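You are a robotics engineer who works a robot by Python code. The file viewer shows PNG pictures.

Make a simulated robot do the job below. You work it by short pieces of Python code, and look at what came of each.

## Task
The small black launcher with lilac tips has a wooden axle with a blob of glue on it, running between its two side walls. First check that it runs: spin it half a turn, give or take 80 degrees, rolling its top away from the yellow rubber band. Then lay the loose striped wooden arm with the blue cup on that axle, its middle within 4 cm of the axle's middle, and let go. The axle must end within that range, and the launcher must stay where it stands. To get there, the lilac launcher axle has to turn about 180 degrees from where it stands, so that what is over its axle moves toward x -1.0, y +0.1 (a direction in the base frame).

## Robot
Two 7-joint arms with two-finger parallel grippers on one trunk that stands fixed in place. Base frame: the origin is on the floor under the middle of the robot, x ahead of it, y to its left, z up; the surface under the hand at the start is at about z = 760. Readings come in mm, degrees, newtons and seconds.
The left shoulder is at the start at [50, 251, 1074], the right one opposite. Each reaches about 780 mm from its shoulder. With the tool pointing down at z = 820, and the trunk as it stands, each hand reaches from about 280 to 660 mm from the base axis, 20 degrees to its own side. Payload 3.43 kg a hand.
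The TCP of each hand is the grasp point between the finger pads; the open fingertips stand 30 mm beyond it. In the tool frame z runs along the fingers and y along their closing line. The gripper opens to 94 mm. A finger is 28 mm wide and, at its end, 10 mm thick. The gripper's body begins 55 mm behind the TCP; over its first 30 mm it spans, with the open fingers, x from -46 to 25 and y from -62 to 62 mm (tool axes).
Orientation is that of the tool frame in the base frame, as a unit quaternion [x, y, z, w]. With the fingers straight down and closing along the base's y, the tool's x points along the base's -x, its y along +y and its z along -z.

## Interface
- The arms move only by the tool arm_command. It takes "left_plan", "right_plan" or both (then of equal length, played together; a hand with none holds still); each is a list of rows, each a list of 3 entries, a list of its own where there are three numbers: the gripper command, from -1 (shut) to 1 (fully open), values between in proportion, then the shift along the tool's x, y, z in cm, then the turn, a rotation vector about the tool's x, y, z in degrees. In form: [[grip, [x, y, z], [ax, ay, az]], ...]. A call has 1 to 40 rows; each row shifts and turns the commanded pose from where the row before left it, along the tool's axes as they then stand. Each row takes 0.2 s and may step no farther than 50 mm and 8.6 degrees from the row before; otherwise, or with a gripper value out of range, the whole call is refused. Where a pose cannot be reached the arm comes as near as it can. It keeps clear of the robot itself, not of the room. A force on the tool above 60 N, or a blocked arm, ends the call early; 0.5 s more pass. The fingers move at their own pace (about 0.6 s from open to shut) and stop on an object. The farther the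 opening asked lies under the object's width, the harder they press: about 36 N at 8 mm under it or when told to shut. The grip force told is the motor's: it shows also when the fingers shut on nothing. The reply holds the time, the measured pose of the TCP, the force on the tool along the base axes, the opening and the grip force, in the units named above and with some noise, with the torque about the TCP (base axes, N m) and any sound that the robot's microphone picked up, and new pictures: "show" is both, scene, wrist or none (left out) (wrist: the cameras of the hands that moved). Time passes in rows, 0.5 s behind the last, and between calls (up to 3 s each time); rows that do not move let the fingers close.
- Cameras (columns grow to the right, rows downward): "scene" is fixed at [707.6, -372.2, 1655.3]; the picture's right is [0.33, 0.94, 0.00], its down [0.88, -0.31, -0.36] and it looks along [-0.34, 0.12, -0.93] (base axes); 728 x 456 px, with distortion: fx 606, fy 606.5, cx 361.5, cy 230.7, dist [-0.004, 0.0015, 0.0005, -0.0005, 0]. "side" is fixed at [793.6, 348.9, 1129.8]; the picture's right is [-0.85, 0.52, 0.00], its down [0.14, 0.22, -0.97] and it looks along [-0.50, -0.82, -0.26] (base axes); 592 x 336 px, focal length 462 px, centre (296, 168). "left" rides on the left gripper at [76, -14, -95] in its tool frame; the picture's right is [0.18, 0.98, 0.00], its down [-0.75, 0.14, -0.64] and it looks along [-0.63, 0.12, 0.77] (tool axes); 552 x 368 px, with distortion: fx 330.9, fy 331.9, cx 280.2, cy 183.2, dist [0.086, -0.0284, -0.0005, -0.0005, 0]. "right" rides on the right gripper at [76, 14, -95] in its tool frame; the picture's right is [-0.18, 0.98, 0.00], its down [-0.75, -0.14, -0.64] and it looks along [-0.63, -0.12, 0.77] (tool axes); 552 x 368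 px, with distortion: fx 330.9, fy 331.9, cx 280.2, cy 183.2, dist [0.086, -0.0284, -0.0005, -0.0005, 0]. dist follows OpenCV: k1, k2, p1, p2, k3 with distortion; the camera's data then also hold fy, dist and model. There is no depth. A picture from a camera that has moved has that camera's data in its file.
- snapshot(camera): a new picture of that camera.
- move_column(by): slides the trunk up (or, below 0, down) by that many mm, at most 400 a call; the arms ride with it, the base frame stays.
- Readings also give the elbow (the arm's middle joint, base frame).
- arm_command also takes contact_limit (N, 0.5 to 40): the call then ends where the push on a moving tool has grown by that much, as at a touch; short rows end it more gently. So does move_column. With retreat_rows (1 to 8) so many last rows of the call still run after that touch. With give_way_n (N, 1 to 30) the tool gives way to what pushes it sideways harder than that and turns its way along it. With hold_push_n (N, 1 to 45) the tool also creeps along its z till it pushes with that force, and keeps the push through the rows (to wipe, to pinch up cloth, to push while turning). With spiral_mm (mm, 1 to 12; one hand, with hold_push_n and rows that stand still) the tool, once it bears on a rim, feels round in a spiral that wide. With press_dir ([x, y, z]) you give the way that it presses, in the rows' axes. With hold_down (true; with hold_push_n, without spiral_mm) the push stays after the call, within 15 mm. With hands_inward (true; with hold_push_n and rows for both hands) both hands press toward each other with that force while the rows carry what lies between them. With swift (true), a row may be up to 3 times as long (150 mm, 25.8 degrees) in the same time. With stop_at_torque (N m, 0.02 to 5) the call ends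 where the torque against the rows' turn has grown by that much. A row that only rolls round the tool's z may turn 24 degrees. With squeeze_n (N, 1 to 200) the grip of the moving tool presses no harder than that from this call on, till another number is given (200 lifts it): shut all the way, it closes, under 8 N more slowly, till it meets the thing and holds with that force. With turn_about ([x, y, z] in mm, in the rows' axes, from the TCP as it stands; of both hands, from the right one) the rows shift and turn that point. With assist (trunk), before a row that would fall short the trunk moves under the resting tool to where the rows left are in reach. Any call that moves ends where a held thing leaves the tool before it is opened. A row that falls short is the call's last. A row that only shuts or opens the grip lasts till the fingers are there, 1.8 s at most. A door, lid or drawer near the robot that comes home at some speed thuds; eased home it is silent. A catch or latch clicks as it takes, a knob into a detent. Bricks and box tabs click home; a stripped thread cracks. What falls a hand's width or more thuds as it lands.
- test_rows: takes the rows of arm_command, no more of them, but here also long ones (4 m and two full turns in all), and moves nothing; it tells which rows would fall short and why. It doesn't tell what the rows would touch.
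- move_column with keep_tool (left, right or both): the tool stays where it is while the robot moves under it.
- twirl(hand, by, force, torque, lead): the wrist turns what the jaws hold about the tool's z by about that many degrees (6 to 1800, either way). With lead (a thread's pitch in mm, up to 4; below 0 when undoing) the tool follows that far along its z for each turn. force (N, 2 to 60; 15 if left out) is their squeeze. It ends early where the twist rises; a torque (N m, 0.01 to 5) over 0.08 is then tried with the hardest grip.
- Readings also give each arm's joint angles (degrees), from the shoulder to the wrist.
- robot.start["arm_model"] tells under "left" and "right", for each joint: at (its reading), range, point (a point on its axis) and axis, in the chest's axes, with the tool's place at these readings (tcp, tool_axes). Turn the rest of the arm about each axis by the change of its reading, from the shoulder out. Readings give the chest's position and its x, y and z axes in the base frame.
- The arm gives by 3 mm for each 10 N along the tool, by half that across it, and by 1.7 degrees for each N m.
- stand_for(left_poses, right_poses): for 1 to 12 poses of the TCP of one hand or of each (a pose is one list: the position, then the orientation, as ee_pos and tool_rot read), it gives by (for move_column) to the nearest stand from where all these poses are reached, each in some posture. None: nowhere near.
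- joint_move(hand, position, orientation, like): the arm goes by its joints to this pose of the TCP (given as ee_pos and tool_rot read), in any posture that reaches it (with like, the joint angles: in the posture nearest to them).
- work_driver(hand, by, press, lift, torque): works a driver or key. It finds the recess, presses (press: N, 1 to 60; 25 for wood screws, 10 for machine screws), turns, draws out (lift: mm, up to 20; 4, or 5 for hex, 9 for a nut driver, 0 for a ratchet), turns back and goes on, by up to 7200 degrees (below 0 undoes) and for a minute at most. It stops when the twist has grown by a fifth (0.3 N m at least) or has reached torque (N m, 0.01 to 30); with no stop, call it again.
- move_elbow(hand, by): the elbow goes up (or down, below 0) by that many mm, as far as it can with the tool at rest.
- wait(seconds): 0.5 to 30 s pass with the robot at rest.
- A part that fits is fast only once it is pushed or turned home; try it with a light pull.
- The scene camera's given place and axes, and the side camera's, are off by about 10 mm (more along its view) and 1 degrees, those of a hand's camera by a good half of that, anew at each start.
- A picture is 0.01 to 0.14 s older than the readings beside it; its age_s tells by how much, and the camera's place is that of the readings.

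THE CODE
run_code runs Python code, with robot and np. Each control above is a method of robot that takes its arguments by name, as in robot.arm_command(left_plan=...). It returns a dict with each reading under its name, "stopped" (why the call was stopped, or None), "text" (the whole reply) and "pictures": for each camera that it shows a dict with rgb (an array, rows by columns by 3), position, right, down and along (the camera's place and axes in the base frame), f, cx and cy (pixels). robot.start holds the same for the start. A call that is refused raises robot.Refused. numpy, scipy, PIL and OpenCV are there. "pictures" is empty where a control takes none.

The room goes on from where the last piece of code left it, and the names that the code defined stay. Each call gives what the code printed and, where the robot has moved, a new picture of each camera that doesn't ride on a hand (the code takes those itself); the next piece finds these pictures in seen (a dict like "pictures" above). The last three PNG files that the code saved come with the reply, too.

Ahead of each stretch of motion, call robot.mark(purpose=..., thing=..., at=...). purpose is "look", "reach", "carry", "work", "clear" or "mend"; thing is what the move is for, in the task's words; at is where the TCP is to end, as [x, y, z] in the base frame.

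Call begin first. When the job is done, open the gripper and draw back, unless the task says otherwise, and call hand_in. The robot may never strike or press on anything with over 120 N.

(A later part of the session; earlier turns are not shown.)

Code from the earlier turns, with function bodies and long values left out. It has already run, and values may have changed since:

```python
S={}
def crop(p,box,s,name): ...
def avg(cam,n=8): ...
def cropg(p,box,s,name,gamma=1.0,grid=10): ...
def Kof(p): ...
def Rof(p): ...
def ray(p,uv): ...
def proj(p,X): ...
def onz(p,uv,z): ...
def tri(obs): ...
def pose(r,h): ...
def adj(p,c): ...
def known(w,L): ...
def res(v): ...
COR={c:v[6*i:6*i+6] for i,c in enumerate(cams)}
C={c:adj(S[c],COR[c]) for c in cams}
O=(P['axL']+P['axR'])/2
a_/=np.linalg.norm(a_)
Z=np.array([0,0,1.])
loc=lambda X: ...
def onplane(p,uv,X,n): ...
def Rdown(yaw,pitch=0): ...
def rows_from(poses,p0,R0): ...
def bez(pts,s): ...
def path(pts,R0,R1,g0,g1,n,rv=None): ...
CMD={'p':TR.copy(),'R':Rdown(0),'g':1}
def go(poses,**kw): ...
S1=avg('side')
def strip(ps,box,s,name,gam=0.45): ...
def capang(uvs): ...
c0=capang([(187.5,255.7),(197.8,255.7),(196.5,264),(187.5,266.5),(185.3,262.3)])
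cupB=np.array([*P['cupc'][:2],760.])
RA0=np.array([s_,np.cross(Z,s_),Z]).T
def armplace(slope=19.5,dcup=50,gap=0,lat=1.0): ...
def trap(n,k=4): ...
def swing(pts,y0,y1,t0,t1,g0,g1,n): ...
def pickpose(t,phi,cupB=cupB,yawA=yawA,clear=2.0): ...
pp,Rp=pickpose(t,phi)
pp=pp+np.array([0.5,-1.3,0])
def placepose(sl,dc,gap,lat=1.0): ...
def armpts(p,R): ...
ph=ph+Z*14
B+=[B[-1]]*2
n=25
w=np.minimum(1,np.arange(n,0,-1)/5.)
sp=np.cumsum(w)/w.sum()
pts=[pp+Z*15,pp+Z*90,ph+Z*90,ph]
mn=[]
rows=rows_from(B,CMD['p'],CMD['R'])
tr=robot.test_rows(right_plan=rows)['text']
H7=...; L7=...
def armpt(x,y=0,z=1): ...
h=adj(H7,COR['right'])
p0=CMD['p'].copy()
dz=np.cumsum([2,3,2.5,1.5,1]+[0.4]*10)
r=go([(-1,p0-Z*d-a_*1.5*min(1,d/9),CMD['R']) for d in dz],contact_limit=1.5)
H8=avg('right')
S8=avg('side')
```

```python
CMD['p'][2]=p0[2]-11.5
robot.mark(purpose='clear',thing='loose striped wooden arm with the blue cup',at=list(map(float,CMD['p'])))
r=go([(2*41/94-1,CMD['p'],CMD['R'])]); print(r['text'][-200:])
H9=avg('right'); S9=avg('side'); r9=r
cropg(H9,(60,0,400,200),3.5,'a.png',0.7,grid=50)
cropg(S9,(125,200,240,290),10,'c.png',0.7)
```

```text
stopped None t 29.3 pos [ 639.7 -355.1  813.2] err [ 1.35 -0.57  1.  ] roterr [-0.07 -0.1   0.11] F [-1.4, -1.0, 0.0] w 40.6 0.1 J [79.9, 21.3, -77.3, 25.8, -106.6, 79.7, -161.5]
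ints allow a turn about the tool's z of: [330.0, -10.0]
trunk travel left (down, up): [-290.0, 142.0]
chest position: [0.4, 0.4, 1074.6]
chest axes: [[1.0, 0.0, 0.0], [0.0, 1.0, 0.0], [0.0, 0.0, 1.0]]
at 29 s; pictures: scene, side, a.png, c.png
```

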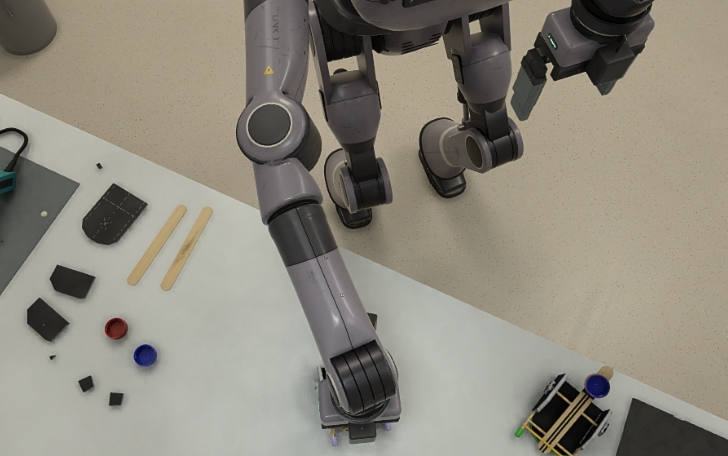

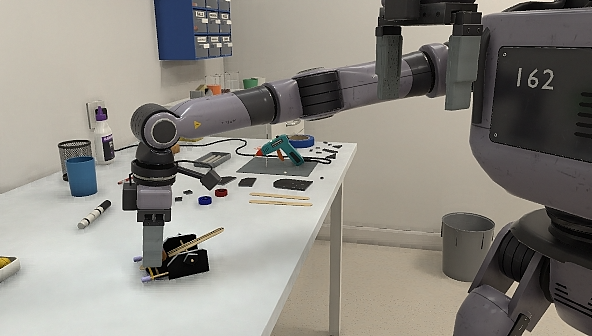

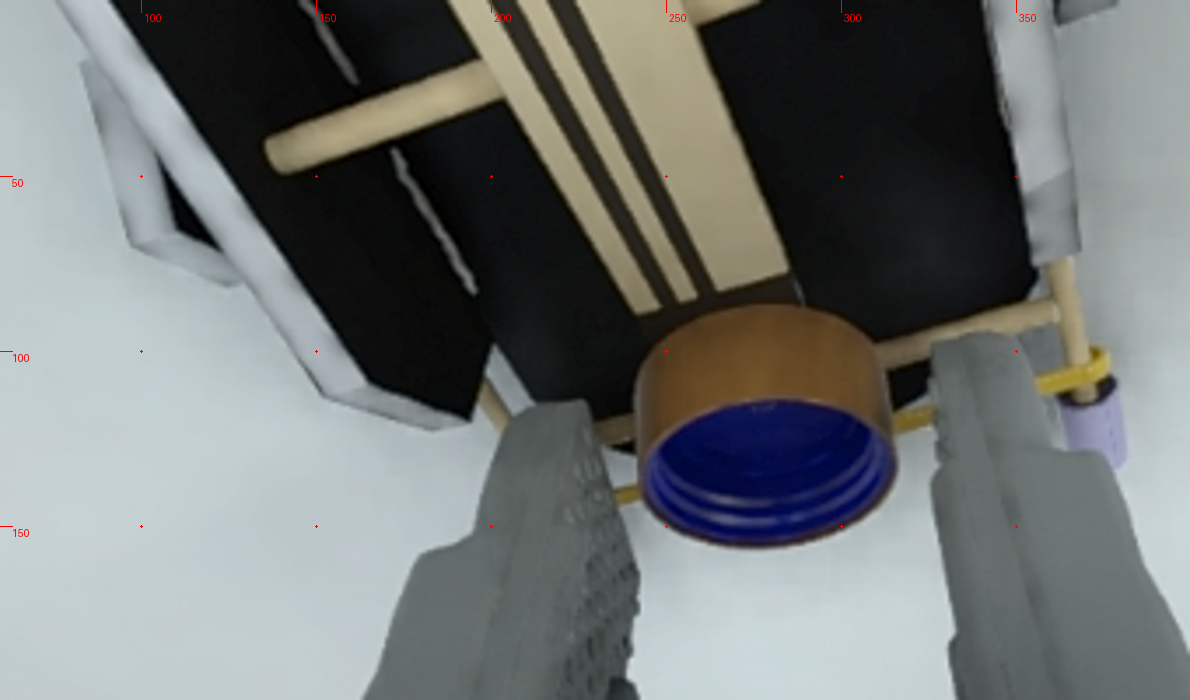

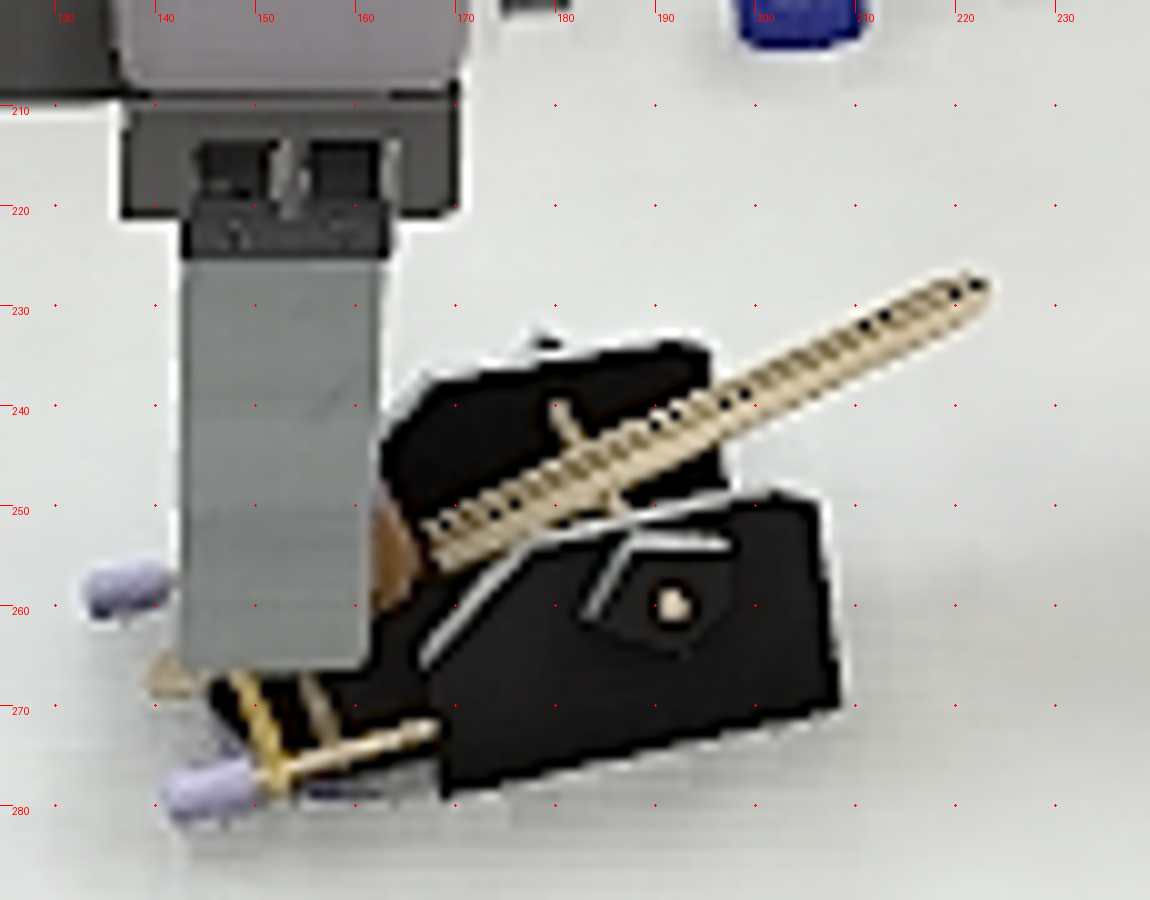

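```python
p0=CMD['p'].copy(); pe=np.array([510,-395,960.]); g0=CMD['g']
Bk=path([p0,p0+Z*110,pe],CMD['R'],CMD['R'],g0,g0,12)
Bk=[(g0+(1-g0)*np.clip((p[2]-p0[2]-45)/70,0,1),p,R) for g,p,R in Bk]
tr=robot.test_rows(right_plan=rows_from(Bk,CMD['p'],CMD['R']))['text']; print(tr)
if tr.startswith('every'):
    robot.mark(purpose='clear',thing='loose striped wooden arm with the blue cup',at=list(map(float,pe)))
    r=go(Bk)
    Sa=avg('side'); robot.wait(seconds=3)
    H10=avg('right'); S10=avg('side'); C10=avg('scene')
    strip([S['scene'],C10],(300,315,405,456),6,'a.png',0.7)
    strip([S1,S9,S10],(178,246,210,274),14,'b.png')
    cropg(S10,(125,200,240,290),10,'c.png',0.7)
    print(np.abs(Sa['rgb'][220:285,130:230].astype(int)-S10['rgb'][220:285,130:230]).max())
```

```text
every row is in reach
stopped None t 32.1 pos [ 508.6 -395.5  961.5] err [-1.4 -0.5  1.5] roterr [0.08 0.23 0.22] F [-0.5, 0.1, -0.2] w 93.5 0.1 J [88.2, 56.0, -72.9, 83.0, -99.2, 102.0, -141.1]
3
at 35 s; pictures: scene, side, a.png, b.png, c.png
```

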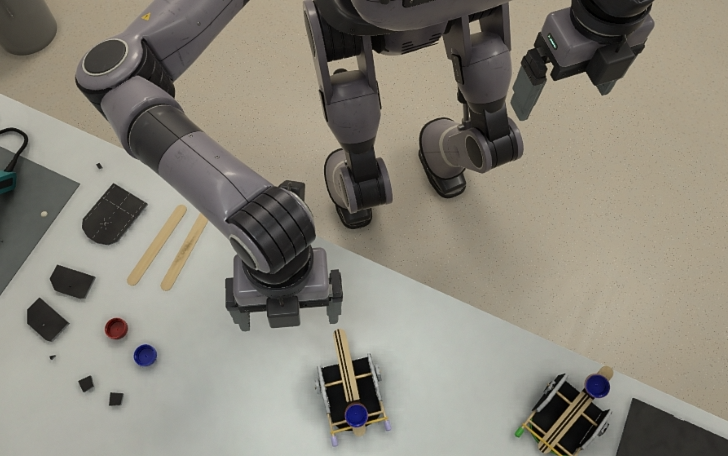

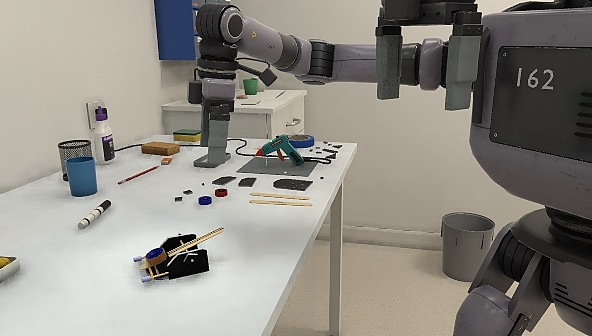

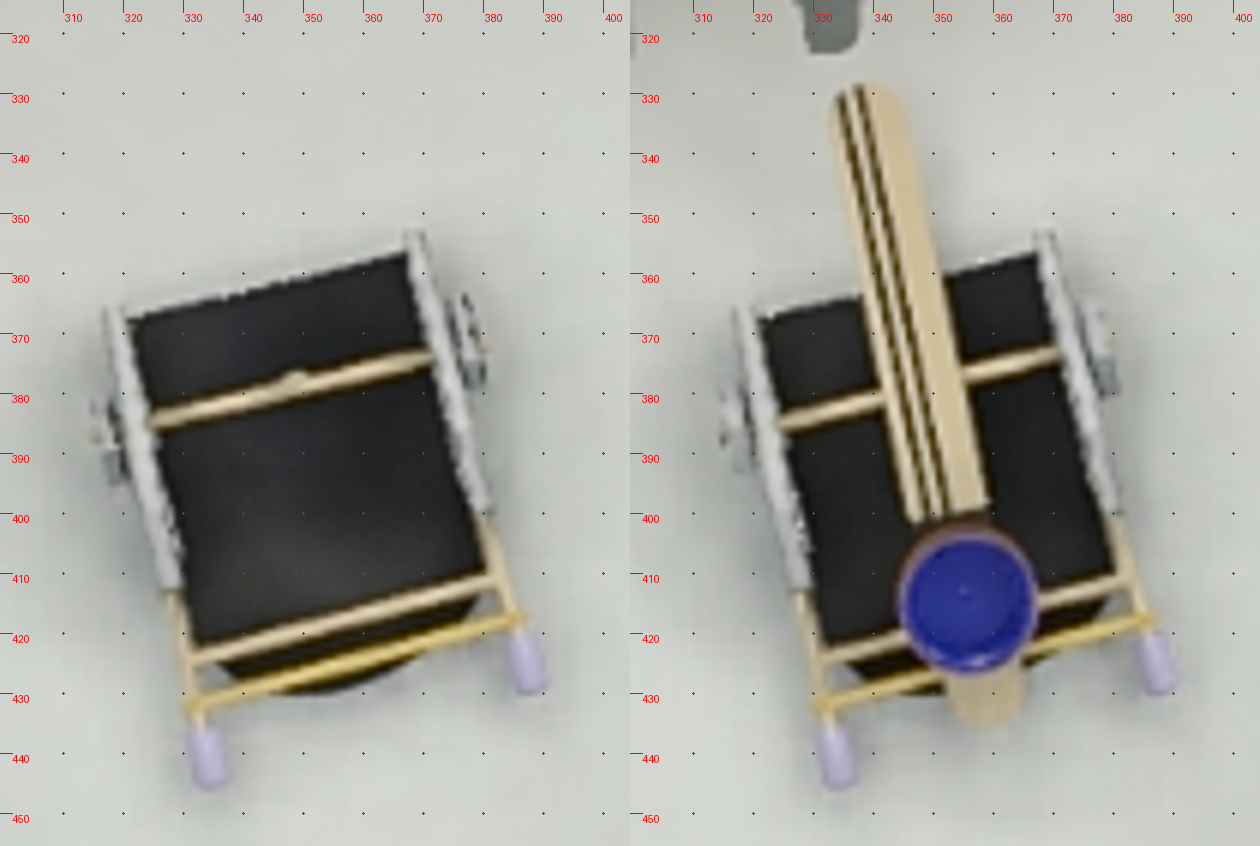

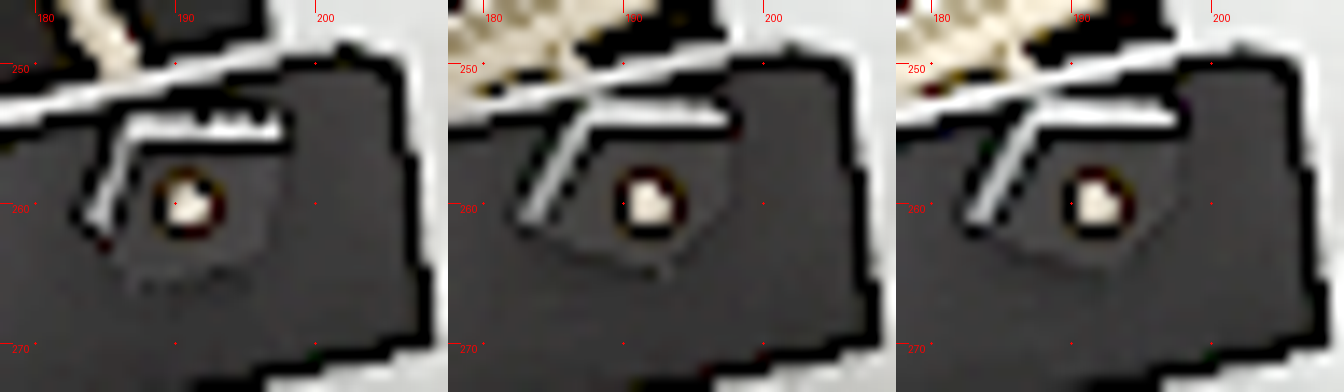

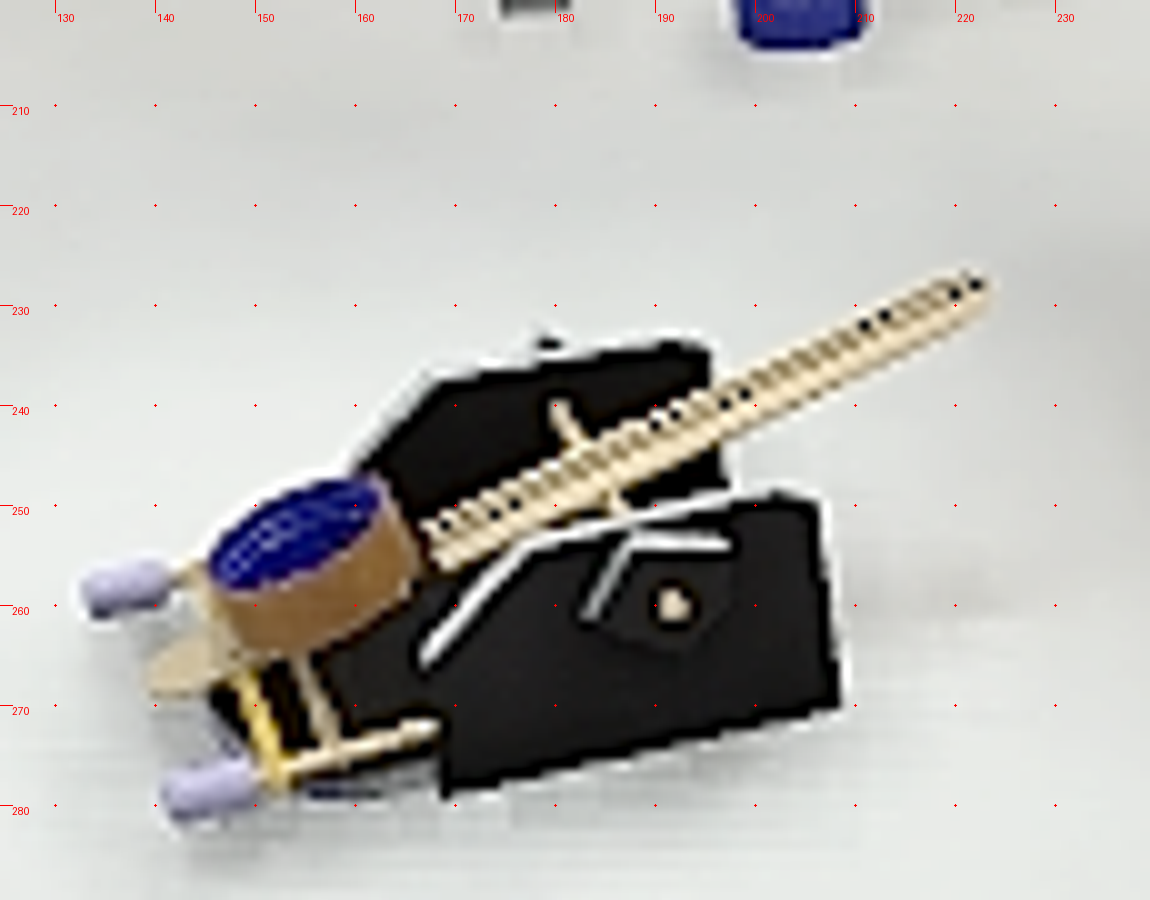

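```python
A1=tri([(C['scene'],(338,328.3)),(C['side'],(223.4,228))])[0]; A2=tri([(C['scene'],(360,435.3)),(C['side'],(139.4,268.3))])[0]
a1,a2=loc(A1),loc(A2); print(a1,a2,'middle',(a1+a2)/2,'height over axle centre',a1[2]+(a2[2]-a1[2])*(0-a1[0])/(a2[0]-a1[0]))
c3=capang([(193,264.8),(184,261.6),(188.2,254.7),(197.8,255),(197.2,260.5)]); print((c3[0]-c0[0])%360,np.mean((c3[0]-c0[0])%360))
```

```text
[-67.53   2.04  24.89] [ 74.8    0.76 -19.18] middle [3.64 1.4  2.85] height over axle centre 3.9780433640170507
[190.54 200.77 204.85 211.98 210.86] 203.80090468606613
at 35 s; pictures: none, as the robot has not moved
```

Request:
hand_in()

```text
Handed in.
```

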